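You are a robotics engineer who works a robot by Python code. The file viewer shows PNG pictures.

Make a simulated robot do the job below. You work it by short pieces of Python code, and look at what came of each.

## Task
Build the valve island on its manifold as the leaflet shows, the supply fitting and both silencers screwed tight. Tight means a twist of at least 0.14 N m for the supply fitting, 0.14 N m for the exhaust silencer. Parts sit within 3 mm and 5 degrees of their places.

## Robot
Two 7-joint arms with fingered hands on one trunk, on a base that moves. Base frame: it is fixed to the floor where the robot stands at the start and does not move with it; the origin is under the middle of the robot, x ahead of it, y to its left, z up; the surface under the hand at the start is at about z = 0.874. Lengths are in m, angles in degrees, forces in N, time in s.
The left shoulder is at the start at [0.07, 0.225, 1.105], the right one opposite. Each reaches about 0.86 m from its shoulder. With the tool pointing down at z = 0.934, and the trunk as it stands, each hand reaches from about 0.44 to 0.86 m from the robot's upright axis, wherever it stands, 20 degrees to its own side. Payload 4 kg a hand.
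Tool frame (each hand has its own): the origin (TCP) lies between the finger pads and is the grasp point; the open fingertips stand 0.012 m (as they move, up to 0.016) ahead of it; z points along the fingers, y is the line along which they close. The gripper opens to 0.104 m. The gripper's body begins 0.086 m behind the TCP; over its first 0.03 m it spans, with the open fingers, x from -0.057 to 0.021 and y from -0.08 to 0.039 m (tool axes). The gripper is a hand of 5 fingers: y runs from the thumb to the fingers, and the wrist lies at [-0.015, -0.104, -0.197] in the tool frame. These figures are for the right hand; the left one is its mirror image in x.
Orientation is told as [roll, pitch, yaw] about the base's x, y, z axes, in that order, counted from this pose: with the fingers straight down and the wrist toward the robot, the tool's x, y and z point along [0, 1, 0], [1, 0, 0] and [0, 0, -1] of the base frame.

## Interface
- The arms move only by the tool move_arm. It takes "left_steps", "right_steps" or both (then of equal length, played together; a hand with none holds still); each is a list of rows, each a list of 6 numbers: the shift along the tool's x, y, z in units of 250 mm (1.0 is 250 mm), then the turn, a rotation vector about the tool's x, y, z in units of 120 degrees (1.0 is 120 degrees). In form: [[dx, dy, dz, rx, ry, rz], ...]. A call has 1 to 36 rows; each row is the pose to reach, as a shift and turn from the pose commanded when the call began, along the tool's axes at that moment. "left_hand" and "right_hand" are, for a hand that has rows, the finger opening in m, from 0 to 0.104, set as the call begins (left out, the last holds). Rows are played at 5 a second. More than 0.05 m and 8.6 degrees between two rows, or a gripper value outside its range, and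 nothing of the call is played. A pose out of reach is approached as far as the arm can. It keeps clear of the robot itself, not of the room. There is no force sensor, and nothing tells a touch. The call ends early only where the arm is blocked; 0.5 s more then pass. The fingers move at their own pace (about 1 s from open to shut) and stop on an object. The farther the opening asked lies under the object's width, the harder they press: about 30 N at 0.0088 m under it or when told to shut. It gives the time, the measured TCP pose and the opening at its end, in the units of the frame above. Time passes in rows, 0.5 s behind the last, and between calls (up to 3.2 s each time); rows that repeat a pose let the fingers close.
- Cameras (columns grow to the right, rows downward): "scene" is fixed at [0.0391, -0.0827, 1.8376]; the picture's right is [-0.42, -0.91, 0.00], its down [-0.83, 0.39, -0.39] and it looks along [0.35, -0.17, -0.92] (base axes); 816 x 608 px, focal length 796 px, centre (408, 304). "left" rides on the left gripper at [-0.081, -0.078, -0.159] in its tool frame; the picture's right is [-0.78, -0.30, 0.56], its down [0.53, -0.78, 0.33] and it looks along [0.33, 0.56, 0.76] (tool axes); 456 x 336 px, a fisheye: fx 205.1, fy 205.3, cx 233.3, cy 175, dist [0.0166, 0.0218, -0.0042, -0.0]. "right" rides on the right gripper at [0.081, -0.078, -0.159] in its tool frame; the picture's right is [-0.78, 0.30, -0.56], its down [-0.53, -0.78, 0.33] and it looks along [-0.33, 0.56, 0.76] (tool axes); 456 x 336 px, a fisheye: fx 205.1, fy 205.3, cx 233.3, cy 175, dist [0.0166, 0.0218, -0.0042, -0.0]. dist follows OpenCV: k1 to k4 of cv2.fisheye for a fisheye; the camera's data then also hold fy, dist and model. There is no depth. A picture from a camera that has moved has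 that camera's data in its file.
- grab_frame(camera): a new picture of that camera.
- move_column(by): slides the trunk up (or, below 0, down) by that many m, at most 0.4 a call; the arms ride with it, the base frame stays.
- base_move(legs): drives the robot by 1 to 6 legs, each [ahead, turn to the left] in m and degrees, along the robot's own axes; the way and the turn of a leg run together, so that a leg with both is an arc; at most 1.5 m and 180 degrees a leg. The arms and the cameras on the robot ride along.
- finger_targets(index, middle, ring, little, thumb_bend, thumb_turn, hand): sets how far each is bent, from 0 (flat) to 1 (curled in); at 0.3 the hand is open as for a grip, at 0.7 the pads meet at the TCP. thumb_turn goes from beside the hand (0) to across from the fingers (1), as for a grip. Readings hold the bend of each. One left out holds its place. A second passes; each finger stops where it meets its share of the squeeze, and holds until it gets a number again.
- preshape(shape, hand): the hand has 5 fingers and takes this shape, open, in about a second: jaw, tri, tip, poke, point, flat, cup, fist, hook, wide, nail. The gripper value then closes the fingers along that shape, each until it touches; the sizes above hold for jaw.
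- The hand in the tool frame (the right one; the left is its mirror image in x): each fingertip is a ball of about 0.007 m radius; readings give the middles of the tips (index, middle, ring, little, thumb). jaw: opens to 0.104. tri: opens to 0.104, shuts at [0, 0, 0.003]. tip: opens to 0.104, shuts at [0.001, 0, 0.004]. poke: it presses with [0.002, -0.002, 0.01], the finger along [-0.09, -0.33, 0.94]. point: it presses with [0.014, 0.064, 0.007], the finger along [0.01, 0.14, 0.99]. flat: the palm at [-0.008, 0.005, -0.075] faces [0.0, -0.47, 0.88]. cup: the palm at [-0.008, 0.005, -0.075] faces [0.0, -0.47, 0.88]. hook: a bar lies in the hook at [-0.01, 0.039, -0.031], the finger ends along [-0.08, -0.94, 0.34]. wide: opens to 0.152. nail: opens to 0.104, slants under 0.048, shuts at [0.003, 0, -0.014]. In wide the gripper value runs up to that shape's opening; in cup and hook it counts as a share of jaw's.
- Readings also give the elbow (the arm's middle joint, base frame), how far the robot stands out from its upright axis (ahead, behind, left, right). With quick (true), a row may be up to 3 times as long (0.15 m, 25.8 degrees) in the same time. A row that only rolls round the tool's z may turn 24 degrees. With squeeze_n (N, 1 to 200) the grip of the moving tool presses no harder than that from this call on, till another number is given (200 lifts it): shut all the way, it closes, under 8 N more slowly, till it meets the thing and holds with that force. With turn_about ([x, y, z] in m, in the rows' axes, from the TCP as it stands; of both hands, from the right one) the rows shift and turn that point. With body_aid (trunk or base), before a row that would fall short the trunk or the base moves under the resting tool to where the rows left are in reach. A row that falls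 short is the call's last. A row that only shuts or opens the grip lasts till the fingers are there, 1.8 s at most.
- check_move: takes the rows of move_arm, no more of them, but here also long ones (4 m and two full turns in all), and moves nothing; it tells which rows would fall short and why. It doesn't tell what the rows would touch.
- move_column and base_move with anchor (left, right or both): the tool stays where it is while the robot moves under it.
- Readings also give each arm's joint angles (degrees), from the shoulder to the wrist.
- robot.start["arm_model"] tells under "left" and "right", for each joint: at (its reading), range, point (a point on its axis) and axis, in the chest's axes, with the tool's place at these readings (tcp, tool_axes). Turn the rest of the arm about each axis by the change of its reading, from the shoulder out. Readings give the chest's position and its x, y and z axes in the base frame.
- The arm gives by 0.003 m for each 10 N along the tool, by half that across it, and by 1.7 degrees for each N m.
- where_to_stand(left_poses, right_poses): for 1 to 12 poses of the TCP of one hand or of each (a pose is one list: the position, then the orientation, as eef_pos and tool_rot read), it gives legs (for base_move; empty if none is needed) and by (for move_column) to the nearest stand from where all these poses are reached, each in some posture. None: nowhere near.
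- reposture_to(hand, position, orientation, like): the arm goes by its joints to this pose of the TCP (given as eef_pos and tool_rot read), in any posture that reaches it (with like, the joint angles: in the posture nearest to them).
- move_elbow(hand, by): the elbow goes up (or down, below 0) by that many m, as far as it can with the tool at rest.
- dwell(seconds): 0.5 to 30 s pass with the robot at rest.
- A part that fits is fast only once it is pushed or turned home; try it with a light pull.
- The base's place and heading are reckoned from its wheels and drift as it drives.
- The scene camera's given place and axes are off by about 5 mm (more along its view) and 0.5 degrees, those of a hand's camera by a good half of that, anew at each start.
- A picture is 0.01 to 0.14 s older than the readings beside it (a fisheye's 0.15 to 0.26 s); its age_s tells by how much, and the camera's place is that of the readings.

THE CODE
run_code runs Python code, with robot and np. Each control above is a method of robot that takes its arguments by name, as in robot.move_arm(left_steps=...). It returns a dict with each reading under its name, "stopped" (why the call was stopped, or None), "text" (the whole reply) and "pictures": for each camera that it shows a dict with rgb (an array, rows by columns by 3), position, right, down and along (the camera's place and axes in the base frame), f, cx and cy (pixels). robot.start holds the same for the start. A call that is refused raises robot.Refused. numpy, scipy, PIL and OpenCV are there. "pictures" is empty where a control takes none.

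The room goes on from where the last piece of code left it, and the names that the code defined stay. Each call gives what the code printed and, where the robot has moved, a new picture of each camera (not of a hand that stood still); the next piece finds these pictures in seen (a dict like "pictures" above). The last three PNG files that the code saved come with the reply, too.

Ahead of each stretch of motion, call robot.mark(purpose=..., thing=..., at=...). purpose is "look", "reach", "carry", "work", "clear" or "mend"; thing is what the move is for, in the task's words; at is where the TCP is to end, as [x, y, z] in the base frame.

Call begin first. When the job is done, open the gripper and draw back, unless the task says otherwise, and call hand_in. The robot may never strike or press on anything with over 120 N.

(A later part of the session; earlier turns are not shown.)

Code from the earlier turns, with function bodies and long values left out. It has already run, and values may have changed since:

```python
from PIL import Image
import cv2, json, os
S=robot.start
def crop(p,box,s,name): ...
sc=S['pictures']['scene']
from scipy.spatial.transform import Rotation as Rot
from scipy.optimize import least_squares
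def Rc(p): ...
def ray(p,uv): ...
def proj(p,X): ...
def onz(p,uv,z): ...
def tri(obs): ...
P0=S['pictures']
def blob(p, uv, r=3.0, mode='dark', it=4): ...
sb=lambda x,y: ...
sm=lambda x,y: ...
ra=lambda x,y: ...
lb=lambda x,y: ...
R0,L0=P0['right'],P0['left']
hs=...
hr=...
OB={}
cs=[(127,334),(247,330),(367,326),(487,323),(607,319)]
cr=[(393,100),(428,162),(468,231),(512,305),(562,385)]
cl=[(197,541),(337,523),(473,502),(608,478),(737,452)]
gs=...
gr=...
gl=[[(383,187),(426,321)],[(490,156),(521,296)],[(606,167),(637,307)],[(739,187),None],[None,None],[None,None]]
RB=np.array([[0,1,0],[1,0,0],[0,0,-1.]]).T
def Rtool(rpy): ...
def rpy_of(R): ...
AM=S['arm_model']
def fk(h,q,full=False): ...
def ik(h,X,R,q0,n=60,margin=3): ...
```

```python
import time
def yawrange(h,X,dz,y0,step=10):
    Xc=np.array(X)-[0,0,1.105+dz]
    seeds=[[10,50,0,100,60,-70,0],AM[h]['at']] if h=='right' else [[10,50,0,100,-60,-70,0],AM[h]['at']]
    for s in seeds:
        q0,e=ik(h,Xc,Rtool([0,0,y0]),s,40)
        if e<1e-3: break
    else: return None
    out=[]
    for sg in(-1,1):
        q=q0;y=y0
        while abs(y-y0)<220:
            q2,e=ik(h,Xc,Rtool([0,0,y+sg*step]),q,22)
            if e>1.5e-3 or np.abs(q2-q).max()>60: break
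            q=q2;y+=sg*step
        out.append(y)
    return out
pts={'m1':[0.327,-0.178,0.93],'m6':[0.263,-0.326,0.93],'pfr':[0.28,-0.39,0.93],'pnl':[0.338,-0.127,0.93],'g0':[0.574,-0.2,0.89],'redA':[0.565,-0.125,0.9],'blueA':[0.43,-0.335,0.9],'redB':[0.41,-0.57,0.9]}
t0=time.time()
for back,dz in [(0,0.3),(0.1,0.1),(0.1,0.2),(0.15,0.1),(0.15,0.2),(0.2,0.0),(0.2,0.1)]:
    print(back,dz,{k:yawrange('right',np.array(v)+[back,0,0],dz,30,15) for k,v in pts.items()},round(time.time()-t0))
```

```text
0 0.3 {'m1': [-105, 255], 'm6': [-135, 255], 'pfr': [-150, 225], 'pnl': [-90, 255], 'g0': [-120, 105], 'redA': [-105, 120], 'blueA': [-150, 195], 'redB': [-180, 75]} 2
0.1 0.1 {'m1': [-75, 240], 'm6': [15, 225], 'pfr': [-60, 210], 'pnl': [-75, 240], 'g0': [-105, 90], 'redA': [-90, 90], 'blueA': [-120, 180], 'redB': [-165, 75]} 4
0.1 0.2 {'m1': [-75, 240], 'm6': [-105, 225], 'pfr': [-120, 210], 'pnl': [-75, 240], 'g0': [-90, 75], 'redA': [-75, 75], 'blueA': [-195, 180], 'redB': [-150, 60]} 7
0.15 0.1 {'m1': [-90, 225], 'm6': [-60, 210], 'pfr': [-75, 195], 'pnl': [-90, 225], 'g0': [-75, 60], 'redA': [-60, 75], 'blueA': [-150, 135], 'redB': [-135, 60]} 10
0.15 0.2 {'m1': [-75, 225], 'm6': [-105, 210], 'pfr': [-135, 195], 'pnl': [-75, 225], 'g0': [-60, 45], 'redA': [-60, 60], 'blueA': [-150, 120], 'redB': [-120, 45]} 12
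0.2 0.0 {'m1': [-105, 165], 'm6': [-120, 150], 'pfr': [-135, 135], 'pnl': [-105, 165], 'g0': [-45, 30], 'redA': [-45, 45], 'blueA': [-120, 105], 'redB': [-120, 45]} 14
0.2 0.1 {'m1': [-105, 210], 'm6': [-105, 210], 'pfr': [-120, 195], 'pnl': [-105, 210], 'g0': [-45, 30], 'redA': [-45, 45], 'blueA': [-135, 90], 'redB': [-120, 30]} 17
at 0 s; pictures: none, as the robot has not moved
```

```python
CMD={h:[np.array(S[h+'_eef_pos']),Rtool(S[h+'_tool_rot'])] for h in('left','right')}
def to_rows(h,poses):
    p0,R0_=CMD[h]
    return [list(map(float,np.r_[R0_.T@(np.array(p)-p0)/0.25,np.degrees(Rot.from_matrix(R0_.T@R).as_rotvec())/120])) for p,R in poses]
def chk(h,poses,off=(0,0,0)):
    ps=[(np.array(p[:3])+off,Rtool([0,0,p[3]])) for p in poses]
    try:
        r=robot.check_move(**{h+'_steps':to_rows(h,ps)}); return r['text']
    except robot.Refused as e: return 'REF '+str(e)
off=(0,0,-0.29)
print(chk('right',[[0.45,-0.3,1.0,50],[0.574,-0.2,0.88,74],[0.327,-0.178,0.95,67],[0.327,-0.178,0.90,67],[0.263,-0.326,0.90,67],[0.45,-0.5,0.88,-15]],off))
print(chk('right',[[0.45,-0.3,1.0,50],[0.565,-0.125,0.9,77],[0.327,-0.178,0.95,-23],[0.327,-0.178,0.92,-23],[0.263,-0.326,0.92,-23],[0.45,-0.5,0.88,-15]],off))
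print(chk('right',[[0.45,-0.3,1.0,0],[0.43,-0.335,0.9,4],[0.3,-0.24,0.97,80],[0.3,-0.24,0.92,157]],off))
for P in([0.338,-0.127,0.92],[0.387,-0.145,0.92],[0.28,-0.39,0.92]):
    print(chk('right',[[0.45,-0.3,1.0,0],P+[60],P+[120],P+[150],P+[60],P+[0],P+[-30],P+[-60]],off))
```

```text
every row is in reach
right fingertips at the last pose, as now bent (base frame): [[0.509, -0.509, 0.588], [0.505, -0.526, 0.587], [0.501, -0.543, 0.591], [0.495, -0.557, 0.61], [0.394, -0.485, 0.589]]
every row is in reach
right fingertips at the last pose, as now bent (base frame): [[0.509, -0.509, 0.588], [0.505, -0.526, 0.587], [0.501, -0.543, 0.591], [0.495, -0.557, 0.61], [0.394, -0.485, 0.589]]
every row is in reach
right fingertips at the last pose, as now bent (base frame): [[0.245, -0.223, 0.628], [0.251, -0.207, 0.627], [0.258, -0.191, 0.631], [0.265, -0.178, 0.651], [0.355, -0.263, 0.63]]
every row is in reach
right fingertips at the last pose, as now bent (base frame): [[0.373, -0.174, 0.629], [0.359, -0.184, 0.628], [0.344, -0.192, 0.632], [0.33, -0.198, 0.651], [0.309, -0.076, 0.63]]
every row is in reach
right fingertips at the last pose, as now bent (base frame): [[0.422, -0.192, 0.629], [0.408, -0.202, 0.628], [0.393, -0.21, 0.632], [0.379, -0.216, 0.651], [0.358, -0.094, 0.63]]
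every row is in reach
right fingertips at the last pose, as now bent (base frame): [[0.315, -0.437, 0.628], [0.301, -0.447, 0.627], [0.286, -0.455, 0.631], [0.272, -0.461, 0.65], [0.251, -0.339, 0.629]]
at 0 s; pictures: scene
```

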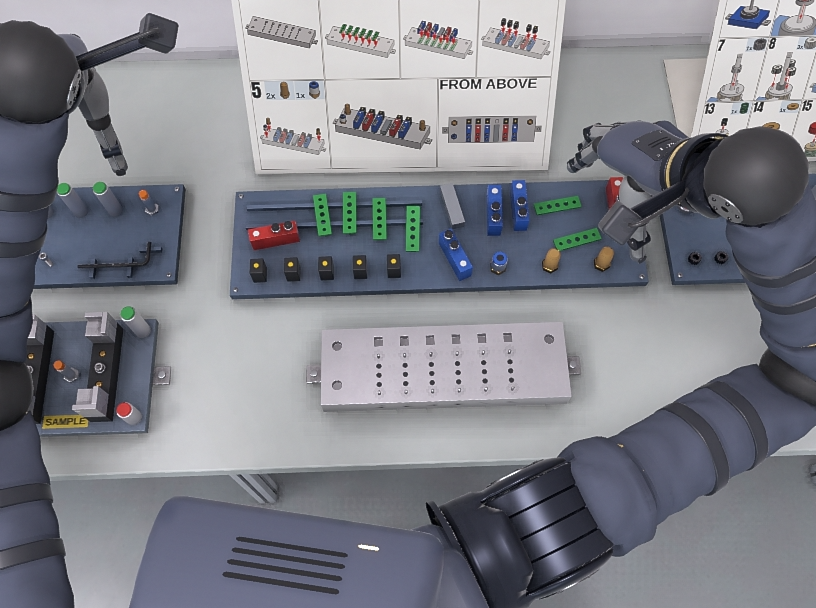

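```python
for dz in (0.2,0.25):
    off=(0,0,-dz); print('---',dz)
    f=lambda s:s.split('right fingertips')[0][:400]
    print(f(chk('right',[[0.45,-0.3,1.0,50],[0.574,-0.2,0.88,74],[0.327,-0.178,0.95,67],[0.327,-0.178,0.90,67],[0.263,-0.326,0.90,67],[0.45,-0.5,0.88,-15]],off)))
    print(f(chk('right',[[0.45,-0.3,1.0,50],[0.565,-0.125,0.9,77],[0.327,-0.178,0.97,-23],[0.327,-0.178,0.92,-23],[0.263,-0.326,0.92,-23],[0.263,-0.326,0.97,-23],[0.45,-0.5,0.88,-15]],off)))
    print(f(chk('right',[[0.45,-0.3,1.0,0],[0.43,-0.335,0.9,4],[0.3,-0.24,0.97,80],[0.3,-0.24,0.92,157]],off)))
    for P in([0.338,-0.127,0.92],[0.387,-0.145,0.92],[0.28,-0.39,0.92]):
        print(f(chk('right',[[0.45,-0.3,1.0,0],P+[60],P+[120],P+[150],P+[60],P+[0],P+[-30],P+[-60]],off)))
```

```text
--- 0.2
every row is in reach

right hand would fall short: row 3, 5, 6, 7 (row 3: joint 4 at its end (1 is at the shoulder); short by 0.029 m and 11.0 degrees; another posture of the arm reaches the last pose; with body_aid the robot looks for a place from which the rows are in reach)

every row is in reach

every row is in reach

every row is in reach

every row is in reach

--- 0.25
every row is in reach

right hand would fall short: row 6 (row 6: joint 4 at its end (1 is at the shoulder); short by 0.02 m and 0.0 degrees; another posture of the arm reaches the last pose; with body_aid the robot looks for a place from which the rows are in reach)

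every row is in reach

every row is in reach

every row is in reach

every row is in reach
at 0 s; pictures: scene
```

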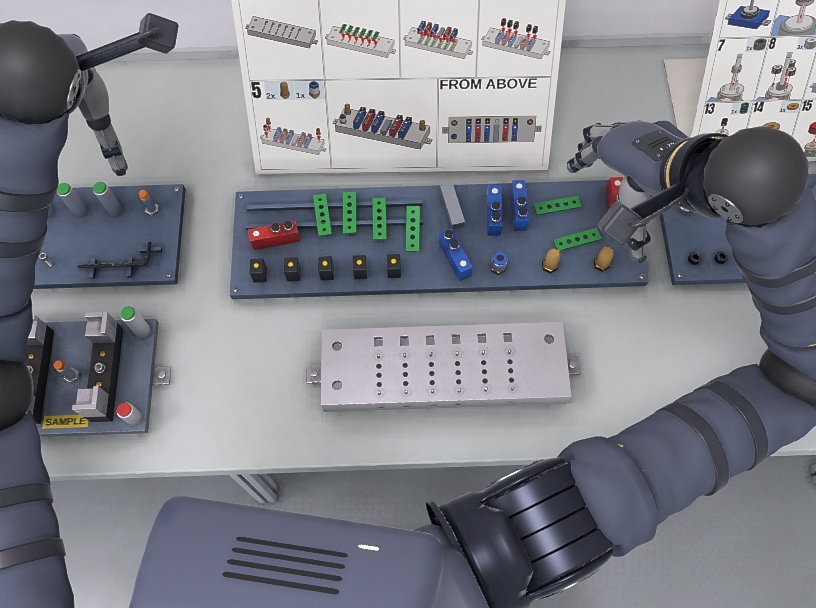

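```python
a=robot.grab_frame(camera='scene')['pictures']['scene']; b=robot.grab_frame(camera='scene')['pictures']['scene']
print('noise',np.abs(a['rgb'].astype(int)-b['rgb']).mean())
SC0=dict(sc); SC0['rgb']=np.mean([robot.grab_frame(camera='scene')['pictures']['scene']['rgb'].astype(float) for _ in range(6)],0).round().astype(np.uint8)
robot.mark(purpose='reach',thing='gasket',at=[0.3201,-0.4378,1.1267])
r=robot.move_column(by=0.29,anchor='both'); print(r['text'])
r=robot.preshape(shape='nail',hand='right'); print(r['text'])
```

```text
noise 0.8005864078087376
t: 4.7
left_eef_pos: [0.6105, -0.0044, 1.1713]
left_tool_rot: [-0.1, 0.1, -0.1]
left_finger_gap: 0.1035
left_shape: jaw
left_bend: [0.3, 0.3, 0.3, 0.3, 0.3, 0.97]
left_fingertips: [[-0.0064, 0.0578, 0.0034], [0.011, 0.0596, 0.0043], [0.028, 0.0605, 0.0001], [0.043, 0.0569, -0.0182], [-0.0006, -0.0591, 0.0023]]
left_joint angles: [58.4, 6.4, -50.8, 88.5, 20.5, -97.3, 50.6]
left_elbow: [0.357, 0.2476, 1.2299]
right_eef_pos: [0.32, -0.4392, 1.1266]
right_tool_rot: [0.0, 0.1, 0.0]
right_finger_gap: 0.1036
right_shape: jaw
right_bend: [0.3, 0.3, 0.3, 0.3, 0.3, 0.97]
right_fingertips: [[0.005, 0.0582, 0.0032], [-0.011, 0.0593, 0.0041], [-0.0275, 0.059, 0.0003], [-0.043, 0.0568, -0.018], [0.0001, -0.0589, 0.0014]]
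right_joint angles: [-21.2, 29.6, 50.3, 135.5, 55.4, -95.0, -6.7]
right_elbow: [-0.018, -0.4013, 1.1282]
trunk travel left (down, up): [-0.89, 0.05]
robot x, y, heading: [0.0024, -0.0041, 0.2]
stands out: [0.687, 0.27, 0.318, 0.502]
chest position: [0.0015, -0.0003, 1.3928]
chest axes: [[1.0, 0.0, 0.0001], [0.0, 1.0, 0.0], [-0.0001, 0.0, 1.0]]
t: 5.6
left_eef_pos: [0.611, -0.0042, 1.1722]
left_tool_rot: [-0.1, 0.1, -0.1]
left_finger_gap: 0.1035
left_shape: jaw
left_bend: [0.3, 0.3, 0.3, 0.3, 0.3, 0.97]
left_fingertips: [[-0.0064, 0.0578, 0.0034], [0.011, 0.0596, 0.0043], [0.028, 0.0605, 0.0001], [0.043, 0.0569, -0.0182], [-0.0006, -0.0591, 0.0023]]
left_joint angles: [58.4, 6.4, -50.8, 88.5, 20.6, -97.3, 50.6]
left_elbow: [0.3576, 0.2483, 1.2312]
right_eef_pos: [0.3212, -0.439, 1.1286]
right_tool_rot: [-0.1, 0.1, 0.0]
right_finger_gap: 0.1028
right_shape: nail
right_bend: [0.31, 0.92, 0.93, 0.92, 0.3, 0.97]
right_fingertips: [[0.0011, 0.0568, 0.0032], [-0.0093, -0.0031, -0.0452], [-0.0254, -0.0076, -0.0527], [-0.037, -0.0088, -0.0543], [0.0001, -0.0589, 0.0014]]
right_joint angles: [-21.1, 29.6, 50.4, 135.5, 55.5, -95.1, -6.7]
right_elbow: [-0.018, -0.4011, 1.1299]
trunk travel left (down, up): [-0.89, 0.05]
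robot x, y, heading: [0.0024, -0.0041, 0.2]
stands out: [0.687, 0.27, 0.317, 0.502]
chest position: [0.0018, -0.0006, 1.3927]
chest axes: [[1.0, 0.0, -0.0001], [0.0, 1.0, 0.0002], [0.0001, -0.0002, 1.0]]
at 6 s; pictures: scene
```

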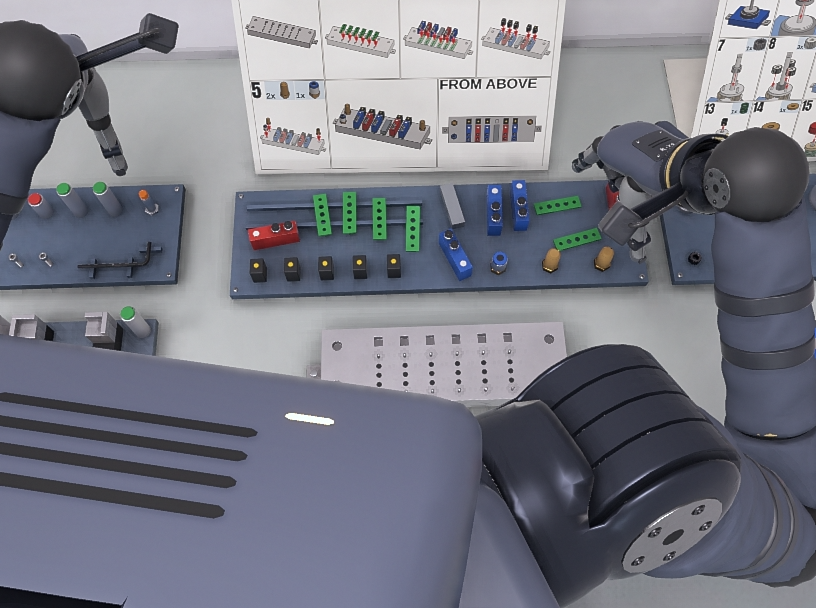

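```python
from scipy.spatial.transform import Slerp
H='right'
CMD['right']=[np.array([0.3204,-0.439,1.1277]),Rtool([0,0,0])]
VIEWS=[]; LAST={}
def Ry(y): return Rtool([0,0,y])
def show(r,h='right'):
    print('t',r['t'],'pos',r[h+'_eef_pos'],'rot',r[h+'_tool_rot'],'gap',r[h+'_finger_gap'],'stopped',r['stopped'])
    print('  cmd',CMD[h][0],np.round(rpy_of(CMD[h][1]),2),'tips',r[h+'_fingertips'][0],r[h+'_fingertips'][4],'q',r[h+'_joint angles'])
def play(poses,hand=None,h='right',quiet=False,**kw):
    global LAST
    args={h+'_steps':to_rows(h,poses)}
    if hand is not None: args[h+'_hand']=float(hand)
    r=robot.move_arm(**args,**kw); LAST=r
    CMD[h]=[np.array(poses[-1][0],float),poses[-1][1]]
    if r['stopped'] or 'short' in r['text']: print('!!!',r['text'])
    if not quiet: show(r,h)
    return r
def path(wps,h='right',v=0.042,w=8.0,blend=0.04,acc=0.35,vend=None):
    # wps: (x,y,z,yaw) ; rounded corners, eased ends
    p0,R0_=CMD[h]; y0=rpy_of(R0_)[2]
    W=np.array([list(p0)+[y0]]+[list(x) for x in wps],float)
    W[0,3]+=360*np.round((YAW[0]-W[0,3])/360)
    pts=[W[0]]
    for i in range(1,len(W)-1):
        a,b,c=W[i-1],W[i],W[i+1]
        la=max(np.linalg.norm((b-a)[:3]),1e-6);lc=max(np.linalg.norm((c-b)[:3]),1e-6)
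        A=b+(a-b)*min(0.5,blend/la);C=b+(c-b)*min(0.5,blend/lc)
        for t in np.linspace(0,1,15): pts.append((1-t)**2*A+2*t*(1-t)*b+t*t*C)
    pts.append(W[-1]); pts=np.array(pts); d=np.diff(pts,axis=0)
    cost=np.maximum(np.linalg.norm(d[:,:3],axis=1)/v,np.abs(d[:,3])/w)+1e-9
    s=np.r_[0,np.cumsum(cost)]; L=s[-1]
    n=1
    while True:
        k=np.arange(n); st=np.minimum(1,np.minimum((k+1)*acc,(n-k)*(vend or acc)))
        if st.sum()>=L: break
        n+=1
    ss=np.cumsum(st)/st.sum()*L
    Q=np.stack([np.interp(ss,s,pts[:,j]) for j in range(4)],1)
    return Q
YAW=[0.]
def go(wps,hand=None,hold=0,h='right',pk={},**kw):
    Q=path(wps,h,**pk); Q=np.vstack([Q]+[Q[-1]]*hold)
    r=None
    for i in range(0,len(Q),36):
        r=play([(q[:3],Ry(q[3])) for q in Q[i:i+36]],hand,h,**kw); YAW[0]=Q[min(i+35,len(Q)-1),3]
        if r['stopped']: break
    return r
def snap(tag,n=3,cam='right'):
    fr=[robot.grab_frame(camera=cam) for _ in range(n)]
    p=dict(fr[-1]['pictures'][cam]); p['rgb']=np.mean([f['pictures'][cam]['rgb'].astype(float) for f in fr],0).round().astype(np.uint8)
    p['tag']=tag; p['cmd']=(CMD['right'][0].copy(),CMD['right'][1].copy()); p['read']={k:v for k,v in LAST.items() if k.startswith('right_')}
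    if cam=='right': VIEWS.append(p)
    return p
def big(p,name='a.png',s=3,box=None):
    crop(p,box or (0,0,p['rgb'].shape[1],p['rgb'].shape[0]),s,name)
v0=snap('start_up')
robot.mark(purpose='reach',thing='gasket',at=[0.535,-0.27,0.89])
go([(0.42,-0.33,1.02,35)],hand=0.028)
v1=snap('way1'); big(v1); print(v1['position'],LAST['pictures']['right']['position'])
```

```text
t 7.5 pos [0.4202, -0.3309, 1.0184] rot [0.0, 0.2, 35.2] gap 0.0276 stopped None
  cmd [ 0.42 -0.33  1.02] [ 0.  0. 35.] tips [0.0034, 0.0198, -0.0139] [0.0022, -0.0221, -0.0151] q [-8.0, 31.3, 14.9, 116.4, 54.3, -80.5, -30.9]
Traceback (most recent call last):
  File "code10", line 60, in <module>
    v1=snap('way1'); big(v1); print(v1['position'],LAST['pictures']['right']['position'])
                                                   ~~~~~~~~~~~~~~~~^^^^^^^^^
KeyError: 'right'
at 7 s; pictures: scene, right, a.png
```

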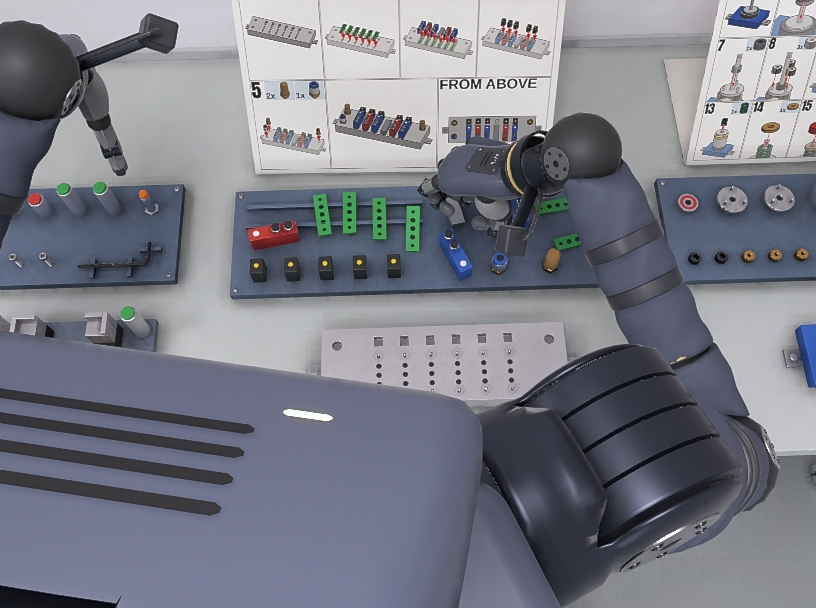

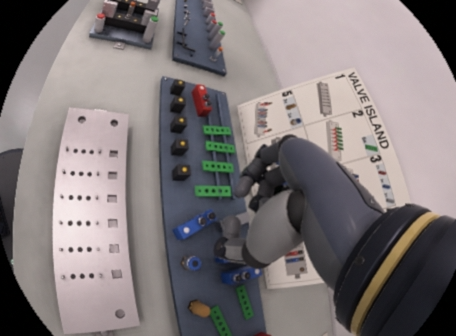

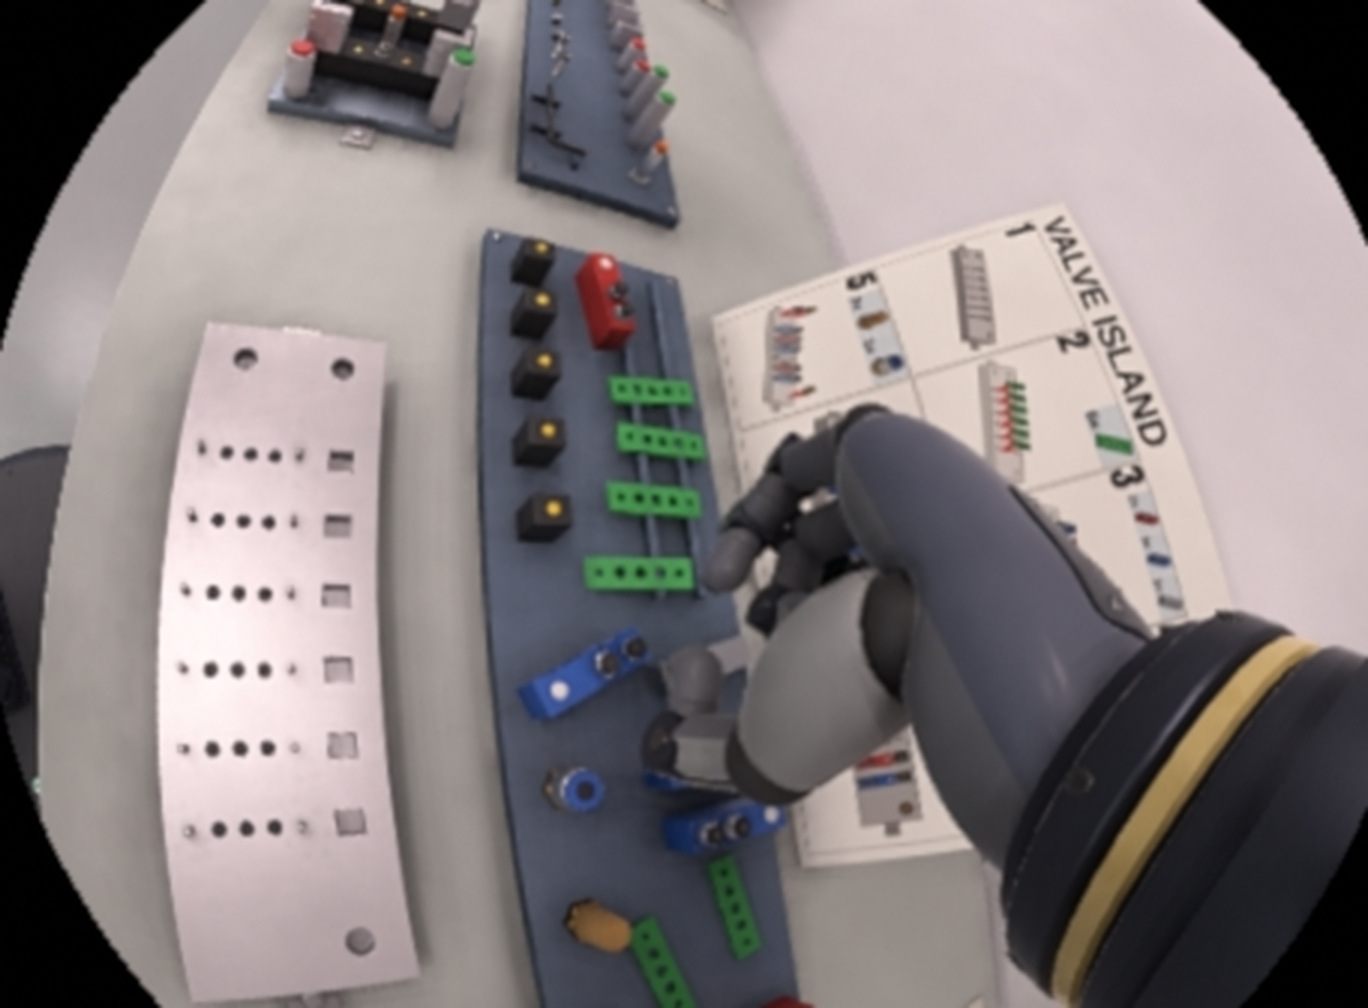

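```python
s1=snap('s1',cam='scene'); l1=snap('l1',cam='left')
big(s1,'a.png',6,(400,120,600,280)); big(l1,'b.png',3); big(v1,'c.png',8,(190,120,330,280))
print(LAST['right_fingertips'],LAST['right_bend'],v1['position'],v1['age_s'])
print(LAST['text'])
```

```text
[[0.0034, 0.0198, -0.0139], [-0.0093, -0.0037, -0.0478], [-0.0254, -0.0073, -0.0566], [-0.0352, -0.0078, -0.0618], [0.0022, -0.0221, -0.0151]] [0.71, 0.93, 0.95, 0.96, 0.5, 1.0] [ 0.3087 -0.308   1.1785] 0.189
t: 7.5
left_eef_pos: [0.611, -0.0042, 1.1722]
left_tool_rot: [-0.1, 0.1, -0.1]
left_finger_gap: 0.1035
left_shape: jaw
left_bend: [0.3, 0.3, 0.3, 0.3, 0.3, 0.97]
left_fingertips: [[-0.0064, 0.0578, 0.0034], [0.011, 0.0596, 0.0043], [0.028, 0.0605, 0.0001], [0.043, 0.0569, -0.0182], [-0.0006, -0.0591, 0.0023]]
left_joint angles: [58.2, 6.4, -50.9, 88.5, 20.4, -97.0, 50.7]
left_elbow: [0.3569, 0.2475, 1.2345]
right_eef_pos: [0.4202, -0.3309, 1.0184]
right_tool_rot: [0.0, 0.2, 35.2]
right_finger_gap: 0.0276
right_shape: nail
right_bend: [0.71, 0.93, 0.95, 0.96, 0.5, 1.0]
right_fingertips: [[0.0034, 0.0198, -0.0139], [-0.0093, -0.0037, -0.0478], [-0.0254, -0.0073, -0.0566], [-0.0352, -0.0078, -0.0618], [0.0022, -0.0221, -0.0151]]
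right_joint angles: [-8.0, 31.3, 14.9, 116.4, 54.3, -80.5, -30.9]
right_elbow: [0.0499, -0.3993, 1.1146]
right joints allow a turn about the tool's z of: [110.0, -180.0]
trunk travel left (down, up): [-0.89, 0.05]
robot x, y, heading: [0.0024, -0.004, 0.2]
stands out: [0.687, 0.27, 0.318, 0.47]
chest position: [0.0003, -0.0003, 1.3955]
chest axes: [[1.0, 0.0, -0.0002], [0.0, 1.0, 0.0002], [0.0002, -0.0002, 1.0]]
at 7 s; pictures: a.png, b.png, c.png
```

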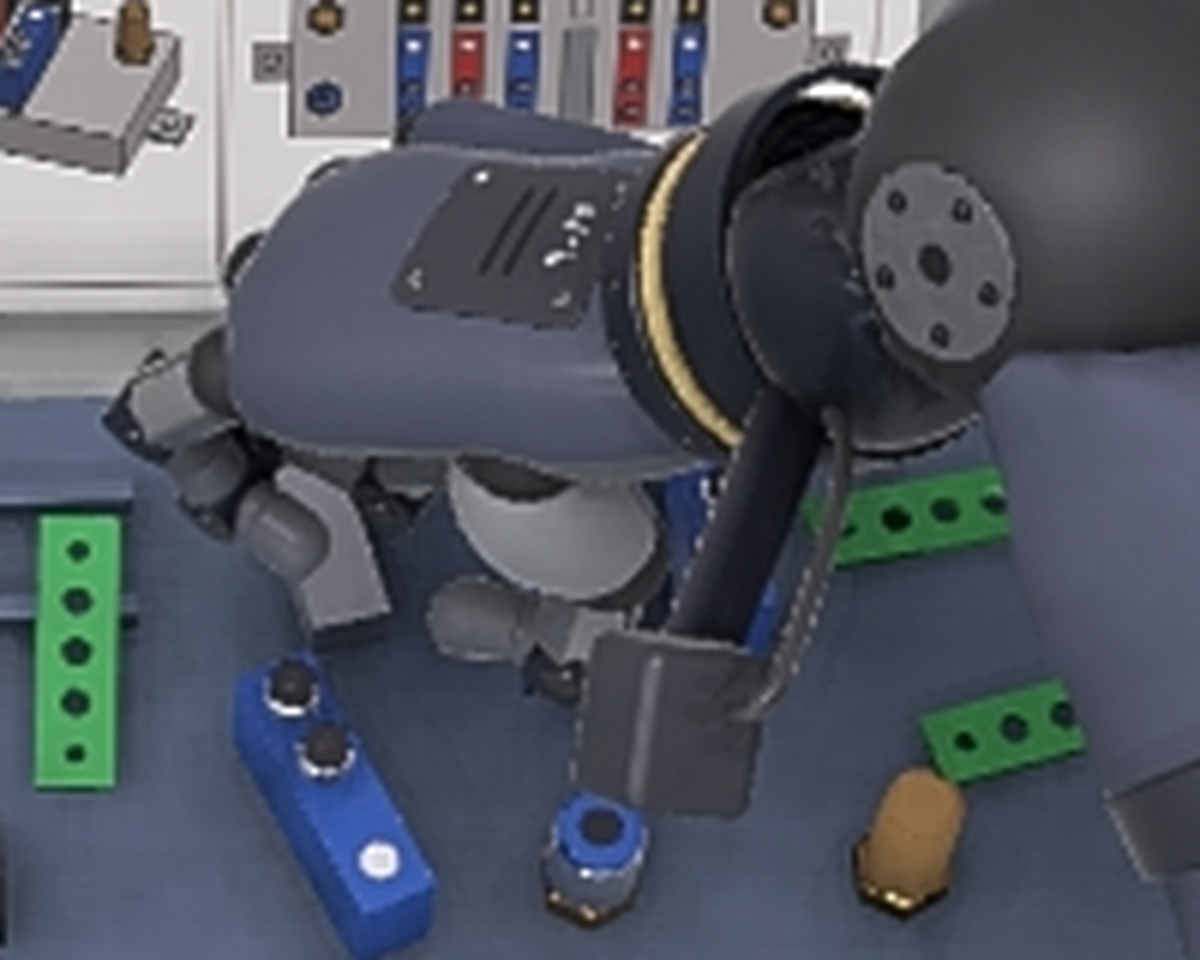

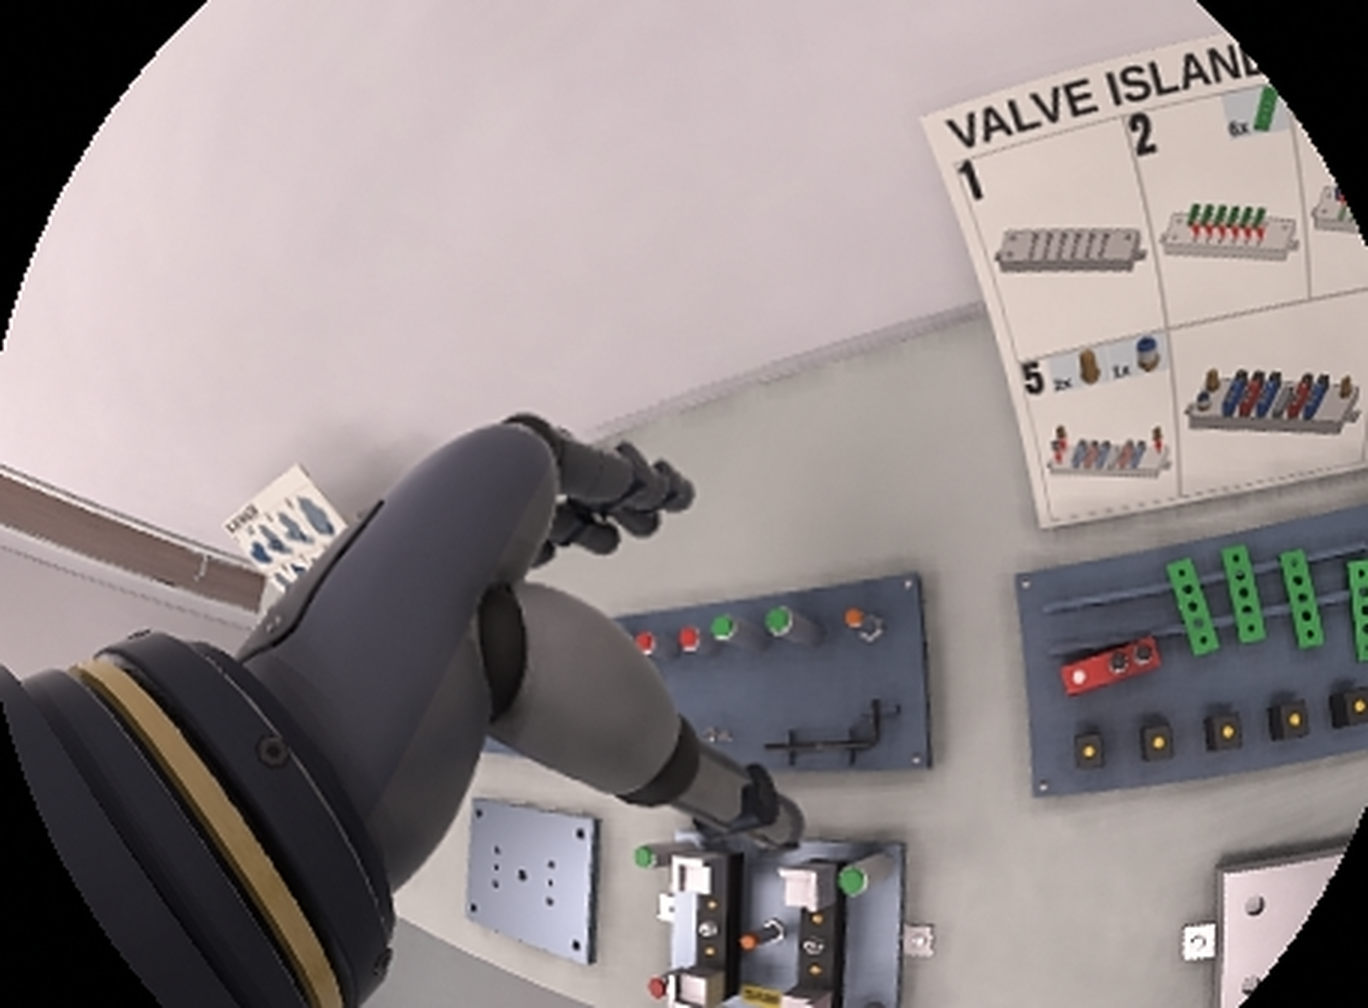

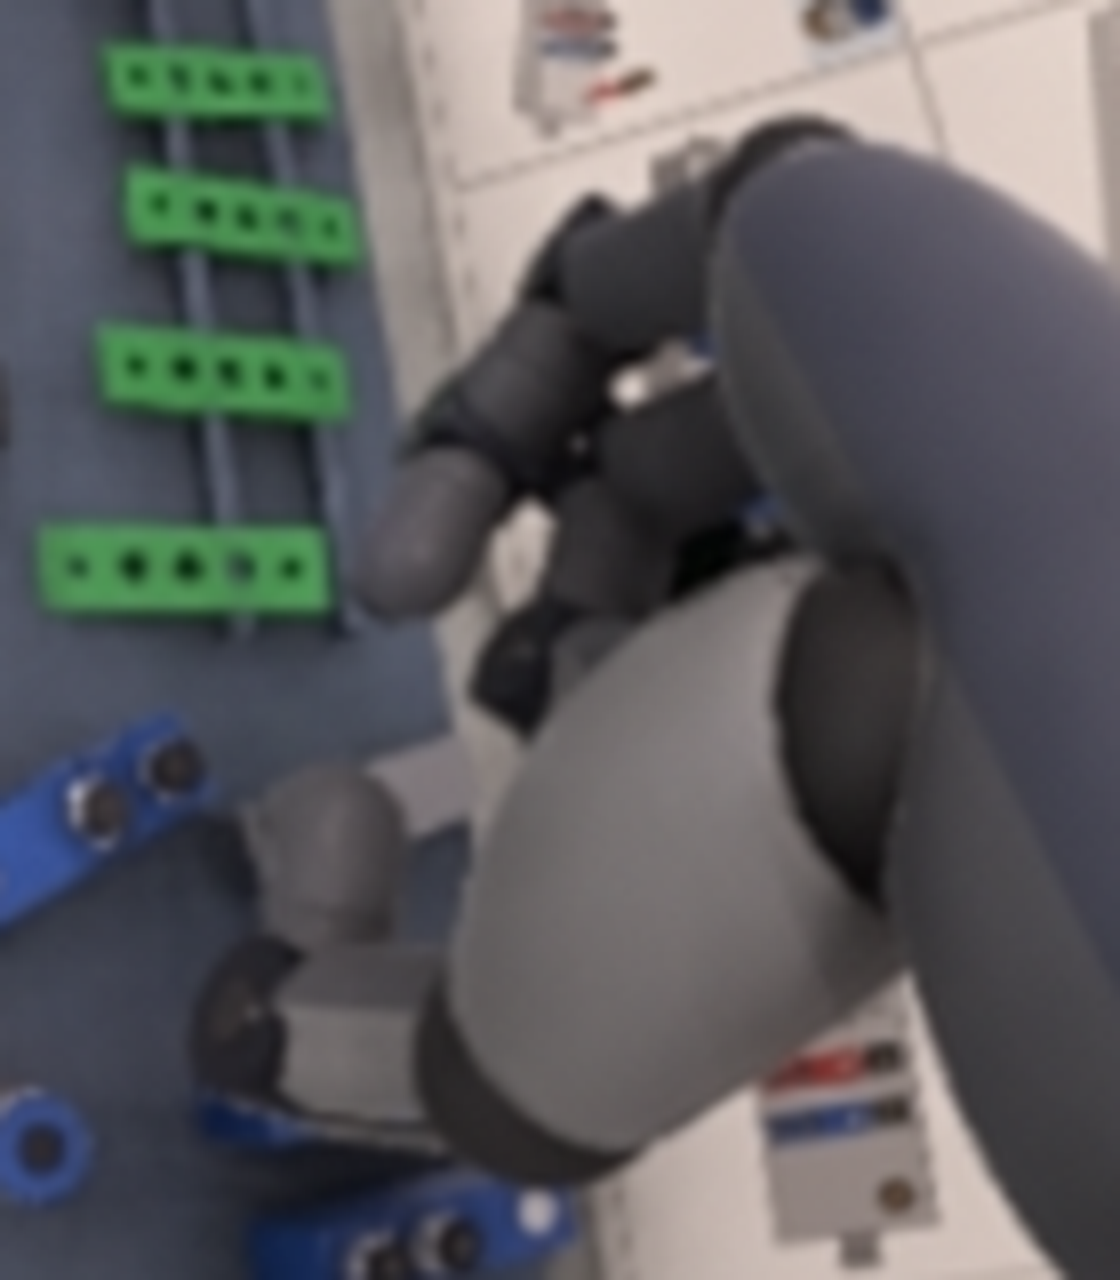

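```python
# nominal mount
Rt=Rtool(LAST['right_tool_rot']); print(Rt.T@(v1['position']-LAST['right_eef_pos']), Rt.T@Rc(v1))
Rt0=Rtool(S['right_tool_rot']); print(Rt0.T@(R0['position']-S['right_eef_pos']), Rt0.T@Rc(R0))
MT=(Rt.T@(v1['position']-LAST['right_eef_pos'])+Rt0.T@(R0['position']-S['right_eef_pos']))/2
MR=Rot.from_matrix([Rt.T@Rc(v1),Rt0.T@Rc(R0)]).mean().as_matrix()
def withpose(p,t,R):
    q=dict(p); q['position']=np.array(t); q['right'],q['down'],q['along']=R.T; return q
def corr(p,d):  # d: shift(3) and rotvec(3), camera axes
    R=Rc(p); return withpose(p,p['position']+R@d[:3],R@Rot.from_rotvec(d[3:]).as_matrix())
def ring(p,pts,name,s=3,box=None,col=(255,0,0),r=2):
    box=box or (0,0,p['rgb'].shape[1],p['rgb'].shape[0])
    im=np.array(Image.fromarray(p['rgb']).crop(box).resize((int((box[2]-box[0])*s),int((box[3]-box[1])*s)),Image.BICUBIC))
    for uv in pts: cv2.circle(im,(int(round(((uv[0]-box[0])*s-.5)*8)),int(round(((uv[1]-box[1])*s-.5)*8))),r*8,col,1,cv2.LINE_AA,3)
    Image.fromarray(im).save(name)
w1=lambda x,y:(x/3,y/3)
h1=[[(275,456),(251,454),(227,453)],[(269,523),(243,521),(218,520)],[(265,594),(238,594),(212,593)],[(265,670),(238,670),(211,669)],[(267,747),(240,748),(213,748)],[(274,828),(247,828),(219,829)]]
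OBS=[] # (view name, point name, uv, sigma)
VW={'sc':SC0,'R0':R0,'v1':v1,'L0':l1}
for k,o in OB.items():
    if k in('redB','g40','g41','g50','g51','fit') or k.startswith('mc') or k.startswith('p_') or k.startswith('s_'): continue
    for p,uv in o:
        n='sc' if p is sc else 'R0' if p is R0 else 'L0'
        mode='dark' if k[0]=='h' else 'yellow' if k[0]=='c' else 'ngreen' if k[0]=='g' else 'white'
        if n=='sc': uv=blob(SC0,uv,3 if k[0]=='g' else 4,mode)
        if n=='L0': uv=blob(l1,uv,2.3 if k[0]=='g' else 3.4,mode)
        OBS.append((n,k,uv,0.3 if k[0]=='g' else 0.12 if k[0]=='h' else 0.2))
for i in range(6):
    for j in range(3): OBS.append(('v1',f'h{i}{j}',blob(v1,w1(*h1[i][j]),3.6),0.12))
for i,uv in enumerate([(541,247),(543,300),(545,361),(548,430),(553,509)]): OBS.append(('v1',f'c{i}',blob(v1,w1(*uv),4,'yellow'),0.2))
OBS.append(('v1','redA',blob(v1,w1(605,263),3.2,'white'),0.3)); OBS.append(('v1','blueA',blob(v1,w1(560,691),5,'white'),0.2)); OBS.append(('v1','blueC',blob(v1,w1(772,815),4.5,'white'),0.3))
z8=lambda x,y:(190+x/8,120+y/8)
for k,uv in dict(g00=(302,85),g01=(138,76),g10=(330,225),g11=(160,204),g20=(319,379),g21=(135,365),g30=(291,568),g31=(78,567)).items(): OBS.append(('v1',k,blob(v1,z8(*uv),2.3,'ngreen'),0.3))
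PT={k:tri([(VW[o[0]],o[2]) for o in OBS if o[1]==k])[0] for k in {o[1] for o in OBS}}
MAN=np.array([0.295,-0.2525,0.904,np.radians(-23.4),0.0323,0.0118])
HE=np.zeros(6); DV={}
def mframe(M=None):
    M=MAN if M is None else M
    b=np.array([np.cos(M[3]),np.sin(M[3]),0]); a=np.array([b[1],-b[0],0]); return M[:3],a,b
def mp(a_,b_,z_=0,M=None):
    o,a,b=mframe(M); return o+a*a_+b*b_+np.array([0,0,z_])
def hole(i,j,M=None):
    M=MAN if M is None else M
    return mp((i-2.5)*M[4],(1-j)*M[5],0,M)
def BA(verbose=True):
    global MAN,HE
    names=sorted({o[1] for o in OBS if o[1][0]!='h'}); vs=list(VW)
    x0=np.r_[MAN,HE,np.concatenate([DV.get(v,np.zeros(6)) for v in vs]),np.concatenate([PT[k] for k in names])]
    by={v:[o for o in OBS if o[0]==v] for v in vs}
    def cam(x,i):
        v=vs[i]; d=x[12+6*i:18+6*i]
        return corr(VW[v],d) if v in('sc','L0') else corr(VW[v],d+x[6:12])
    def f(x,split=False):
        P={k:x[12+6*len(vs)+3*i:15+6*len(vs)+3*i] for i,k in enumerate(names)}
        for i in range(6):
            for j in range(3): P[f'h{i}{j}']=hole(i,j,x[:6])
        res=[x[6:9]/0.003,x[9:12]/np.radians(0.35)]; out={}
        for i,v in enumerate(vs):
            d=x[12+6*i:18+6*i]; st,sr=(0.006,0.5) if v=='sc' else (0.003,0.35) if v=='L0' else (0.0007,0.1)
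            res+=[d[:3]/st,d[3:]/np.radians(sr)]
            e=proj(cam(x,i),np.array([P[o[1]] for o in by[v]]))-np.array([o[2] for o in by[v]]); out[v]=e
            res.append((e/np.array([o[3] for o in by[v]])[:,None]).ravel())
        return (P,out) if split else np.concatenate(res)
    r=least_squares(f,x0,x_scale=1e-3,loss='soft_l1',f_scale=2.)
    x=r.x; MAN=x[:6].copy(); HE=x[6:12].copy(); P,out=f(x,True); PT.update(P)
    for i,v in enumerate(vs): DV[v]=x[12+6*i:18+6*i].copy(); CAM[v]=cam(x,i)
    cov=np.linalg.inv(r.jac.T@r.jac); sd=np.sqrt(np.diag(cov))
    print('MAN',MAN[:3],np.degrees(MAN[3]),MAN[4:]*1000,'sd',sd[:3]*1000); print('HE',HE[:3]*1000,np.degrees(HE[3:]),'sd',sd[6:9]*1000,np.degrees(sd[9:12]))
    if verbose:
        for v in vs:
            print(v,DV[v][:3]*1000,np.degrees(DV[v][3:]),'rms',np.sqrt((out[v]**2).mean()).round(2),[(o[1],e.round(1)) for o,e in zip(by[v],out[v]) if np.abs(e).max()>0.6])
CAM={}
BA()
for k in sorted(PT):
    if k[0]!='h': print(k,PT[k])
```

```text
[ 0.083  -0.0785 -0.1598] [[-0.7766 -0.5331 -0.3357]
 [ 0.2947 -0.7784  0.5543]
 [-0.5568  0.3315  0.7616]]
[ 0.0781 -0.0797 -0.1605] [[-0.7774 -0.5339 -0.3325]
 [ 0.2942 -0.776   0.5579]
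 [-0.5559  0.3359  0.7604]]
MAN [ 0.295  -0.2491  0.8939] -23.388500015187375 [32.9795 11.9778] sd [1.6775 1.6644 3.5724]
HE [ 0.0913  0.6168 -1.0562] [ 0.0091  0.0207 -0.1024] sd [1.7829 1.8237 2.1274] [0.17   0.1823 0.1938]
sc [ 0.8783  2.9154 -8.5928] [-0.0713 -0.2658  0.287 ] rms 0.1 []
R0 [-0.3464 -0.086   0.3993] [-0.0011 -0.096  -0.0607] rms 0.15 [('g20', array([-0.9,  0.4]))]
v1 [ 0.3519  0.1197 -0.4642] [0.0018 0.0983 0.0514] rms 0.25 [('g00', array([-1.9,  0.5]))]
L0 [0.0337 1.9032 1.8899] [0.0838 0.0195 0.1184] rms 0.1 []
blueA [ 0.4162 -0.3353  0.9056]
blueB [ 0.4949 -0.4231  0.9077]
blueC [ 0.4876 -0.4568  0.9069]
c0 [ 0.5292 -0.0892  0.9066]
c1 [ 0.5113 -0.1304  0.9069]
c2 [ 0.4935 -0.1717  0.9068]
c3 [ 0.4756 -0.2129  0.9068]
c4 [ 0.4577 -0.2541  0.9072]
g00 [ 0.5961 -0.2054  0.8895]
g01 [ 0.5507 -0.1926  0.8874]
g10 [ 0.5826 -0.2437  0.8875]
g11 [ 0.5386 -0.2248  0.8876]
g20 [ 0.5562 -0.2771  0.8879]
g21 [ 0.512  -0.2579  0.8874]
g30 [ 0.5219 -0.3128  0.8903]
g31 [ 0.4795 -0.2918  0.8812]
redA [ 0.5734 -0.1058  0.9076]
at 7 s; pictures: none, as the robot has not moved
```

```python
MT=np.array([0.081,-0.078,-0.159])
def toolcam(p):  # the hand camera in the tool frame, corrected
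    return corr(withpose(p,MT,MR),HE)
def toolpose(c):
    tc=toolcam(c); R=Rc(c)@Rc(tc).T; return c['position']-R@tc['position'],R
tc=toolcam(v1)
T=np.array(v1['read']['right_fingertips']); uv=proj(tc,T); print(uv)
def onplane(p,uv,n,d):
    o,r=ray(p,uv); n=np.array(n,float); return o+r*(d-n@o)/(n@r)
pts=[]
for t in T[[0,4]]:
    o=tc['position']; d=(t-o)/np.linalg.norm(t-o); e1=np.cross(d,[0,0,1]);e1/=np.linalg.norm(e1);e2=np.cross(d,e1)
    pts+=list(proj(tc,t+0.007*np.array([np.cos(a)*e1+np.sin(a)*e2 for a in np.linspace(0,6.28,24)])))
ring(v1,pts,'a.png',12,(205,165,275,260),r=1)
for x in (0.002,0.006): print('nail',onplane(tc,z8(243,808),[1,0,0],x),'IP joint',onplane(tc,z8(260,1020),[1,0,0],x+0.004))
print('tool',toolpose(CAM['v1'])[0],rpy_of(toolpose(CAM['v1'])[1]))
def ortho(c,z,a0,a1,b0,b1,res=0.0002):
    A,B=np.meshgrid(np.arange(a0,a1,res)+res/2,np.arange(b1,b0,-res)-res/2); o,a,b=mframe()
    X=o+A[...,None]*a+B[...,None]*b; X[...,2]=z
    uv=(proj(c,X)-0.5).astype(np.float32); return cv2.remap(c['rgb'],uv[...,0],uv[...,1],cv2.INTER_CUBIC)
def tom(X):
    o,a,b=mframe(); d=np.asarray(X)-o; return np.stack([d@a,d@b,d[...,2]],-1)
Image.fromarray(np.vstack([ortho(CAM[v],0.8855,-0.25,0.03,0.16,0.28) for v in('sc','v1')])).save('b.png')
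for k in sorted(PT):
    if k[0]!='h': print(k,tom(PT[k])*1000)
```

```text
[[242.0339 189.147 ]
 [271.6387 209.5645]
 [292.459  220.3684]
 [304.9634 224.8529]
 [230.1923 229.9728]]
nail [ 0.002  -0.009   0.0098] IP joint [ 0.006  -0.04   -0.0195]
nail [ 0.006  -0.0126  0.0012] IP joint [ 0.01   -0.0421 -0.0269]
tool [ 0.4186 -0.3304  1.0199] [-0.1234  0.2381 35.069 ]
blueA [ 31.0021 145.4322  11.7387]
blueB [ 80.4033 252.5622  13.7822]
blueC [114.219  259.2361  12.9711]
c0 [-239.751   151.5358   12.7054]
c1 [-194.7567  151.4154   13.0439]
c2 [-149.8197  151.4291   12.9329]
c3 [-104.9325  151.4394   12.8989]
c4 [-59.9729 151.3065  13.2683]
g00 [-159.5619  259.0298   -4.4247]
g01 [-153.3191  212.2572   -6.4919]
g10 [-119.0745  261.8442   -6.3975]
g11 [-119.0294  213.9734   -6.2578]
g20 [-77.9668 250.9199  -6.0033]
g21 [-78.0368 202.682   -6.5383]
g30 [-31.5689 233.603   -3.578 ]
g31 [-33.9998 186.341  -12.6617]
redA [-242.0014  198.7143   13.6574]
at 7 s; pictures: a.png, b.png
```

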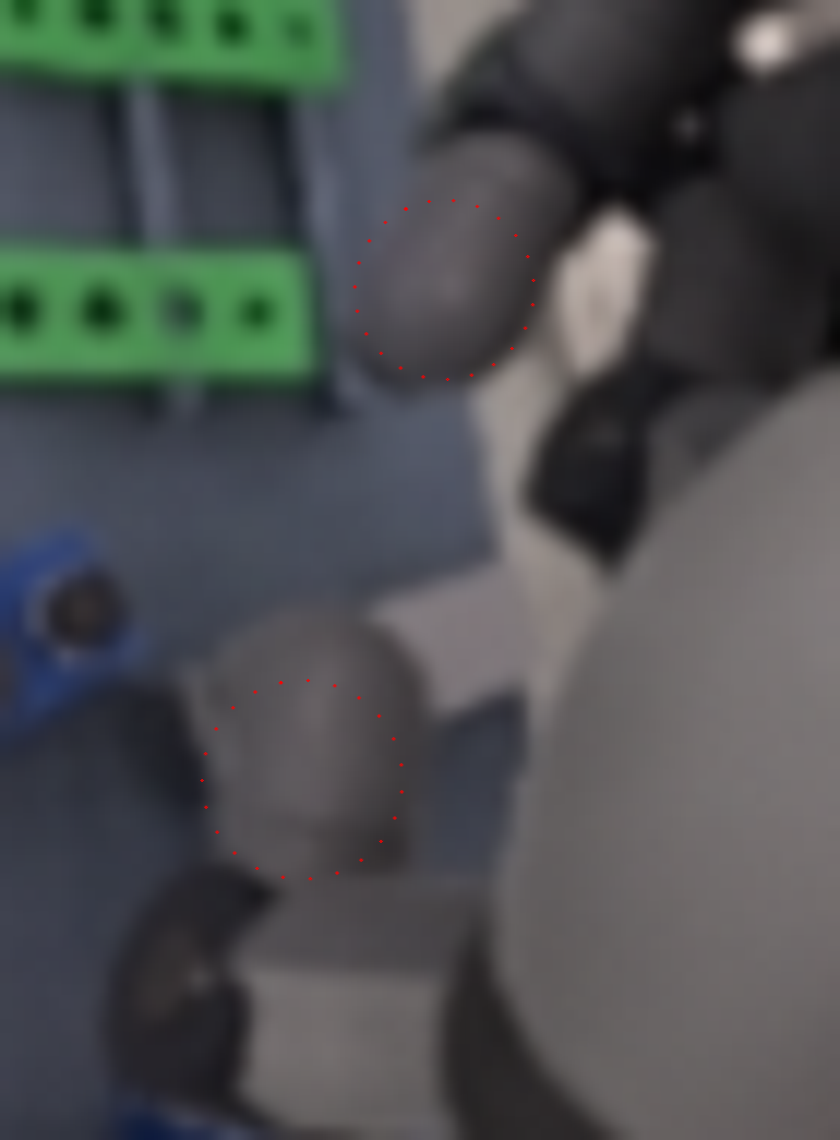

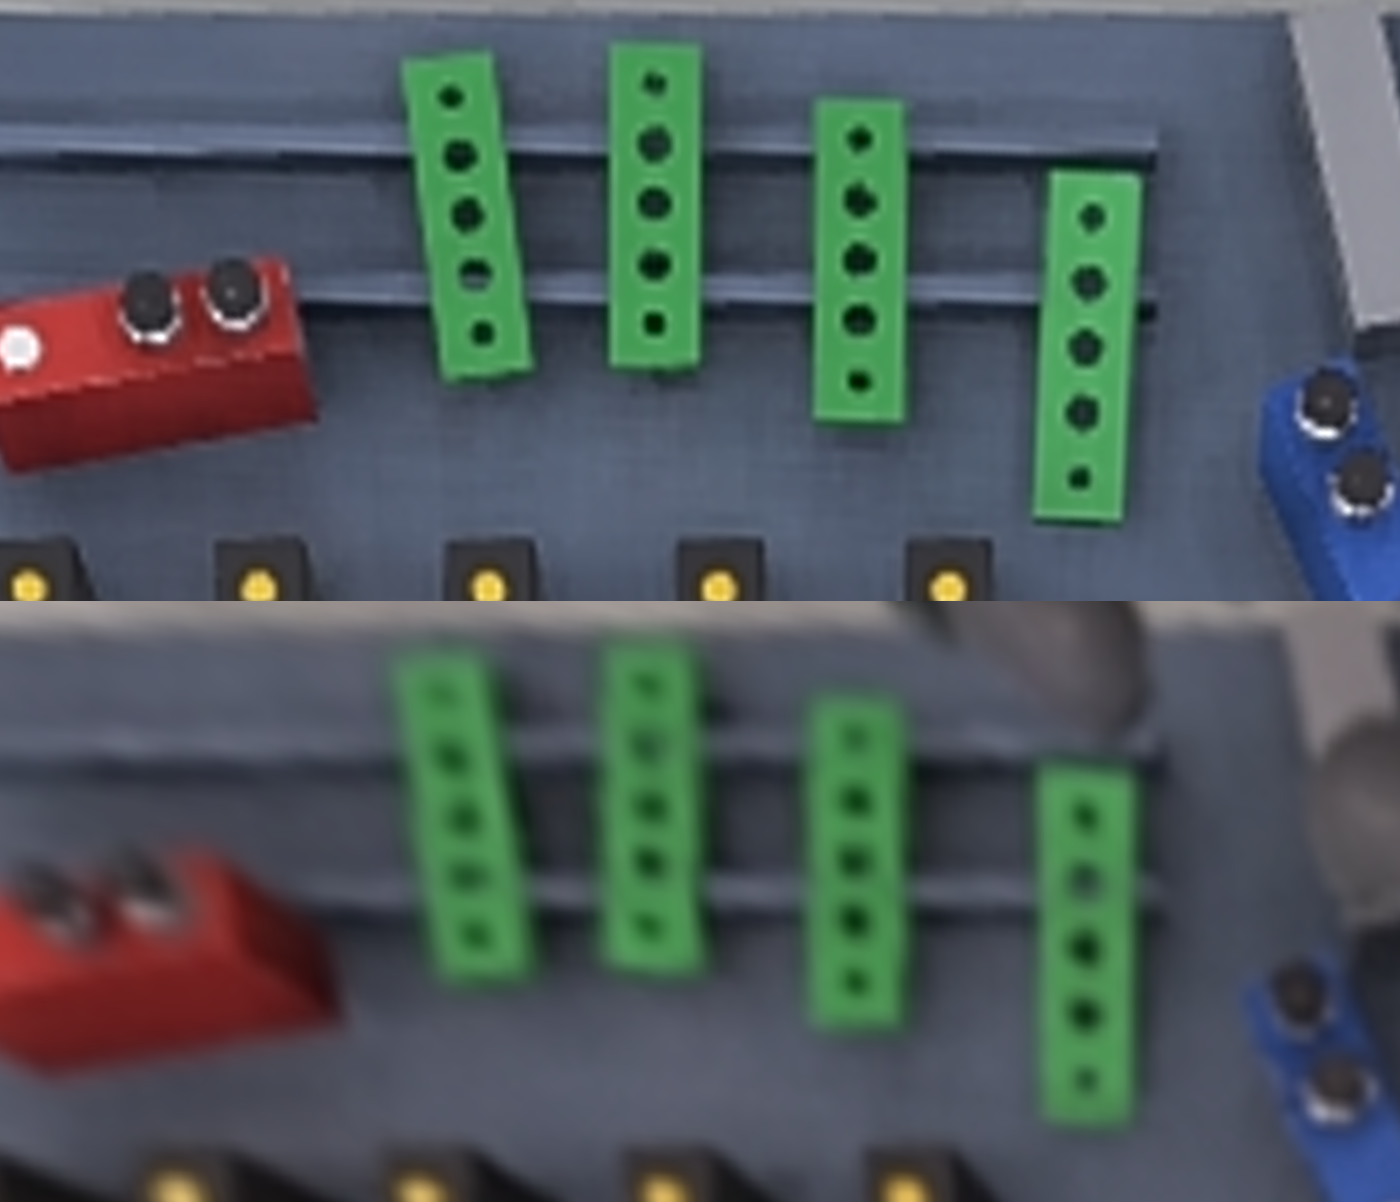

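```python
def orthoshow(c,z,a0,a1,b0,b1,res=0.00025,step=0.02):
    im=ortho(c,z,a0,a1,b0,b1,res).copy()
    for a in np.arange(np.ceil(a0/step)*step,a1,step):
        x=int((a-a0)/res); cv2.putText(im,str(int(round(a*1000))),(x-10,12),0,0.4,(255,255,0),1)
        for b in np.arange(np.ceil(b0/step)*step,b1,step):
            y=int((b1-b)/res); cv2.drawMarker(im,(x,y),(255,255,0),cv2.MARKER_CROSS,5,1)
    for b in np.arange(np.ceil(b0/step)*step,b1,step): cv2.putText(im,str(int(round(b*1000))),(0,int((b1-b)/res)+4),0,0.4,(255,255,0),1)
    return im
for z,n in((0.880,'a.png'),(0.907,'b.png')):
    Image.fromarray(np.vstack([orthoshow(CAM[v],z,-0.07,0.29,0.12,0.32) for v in('sc','R0')])).save(n)
Image.fromarray(np.vstack([orthoshow(CAM[v],MAN[2],-0.17,0.17,-0.05,0.075) for v in('sc','v1')])).save('c.png')
```

```text
at 7 s; pictures: a.png, b.png, c.png
```

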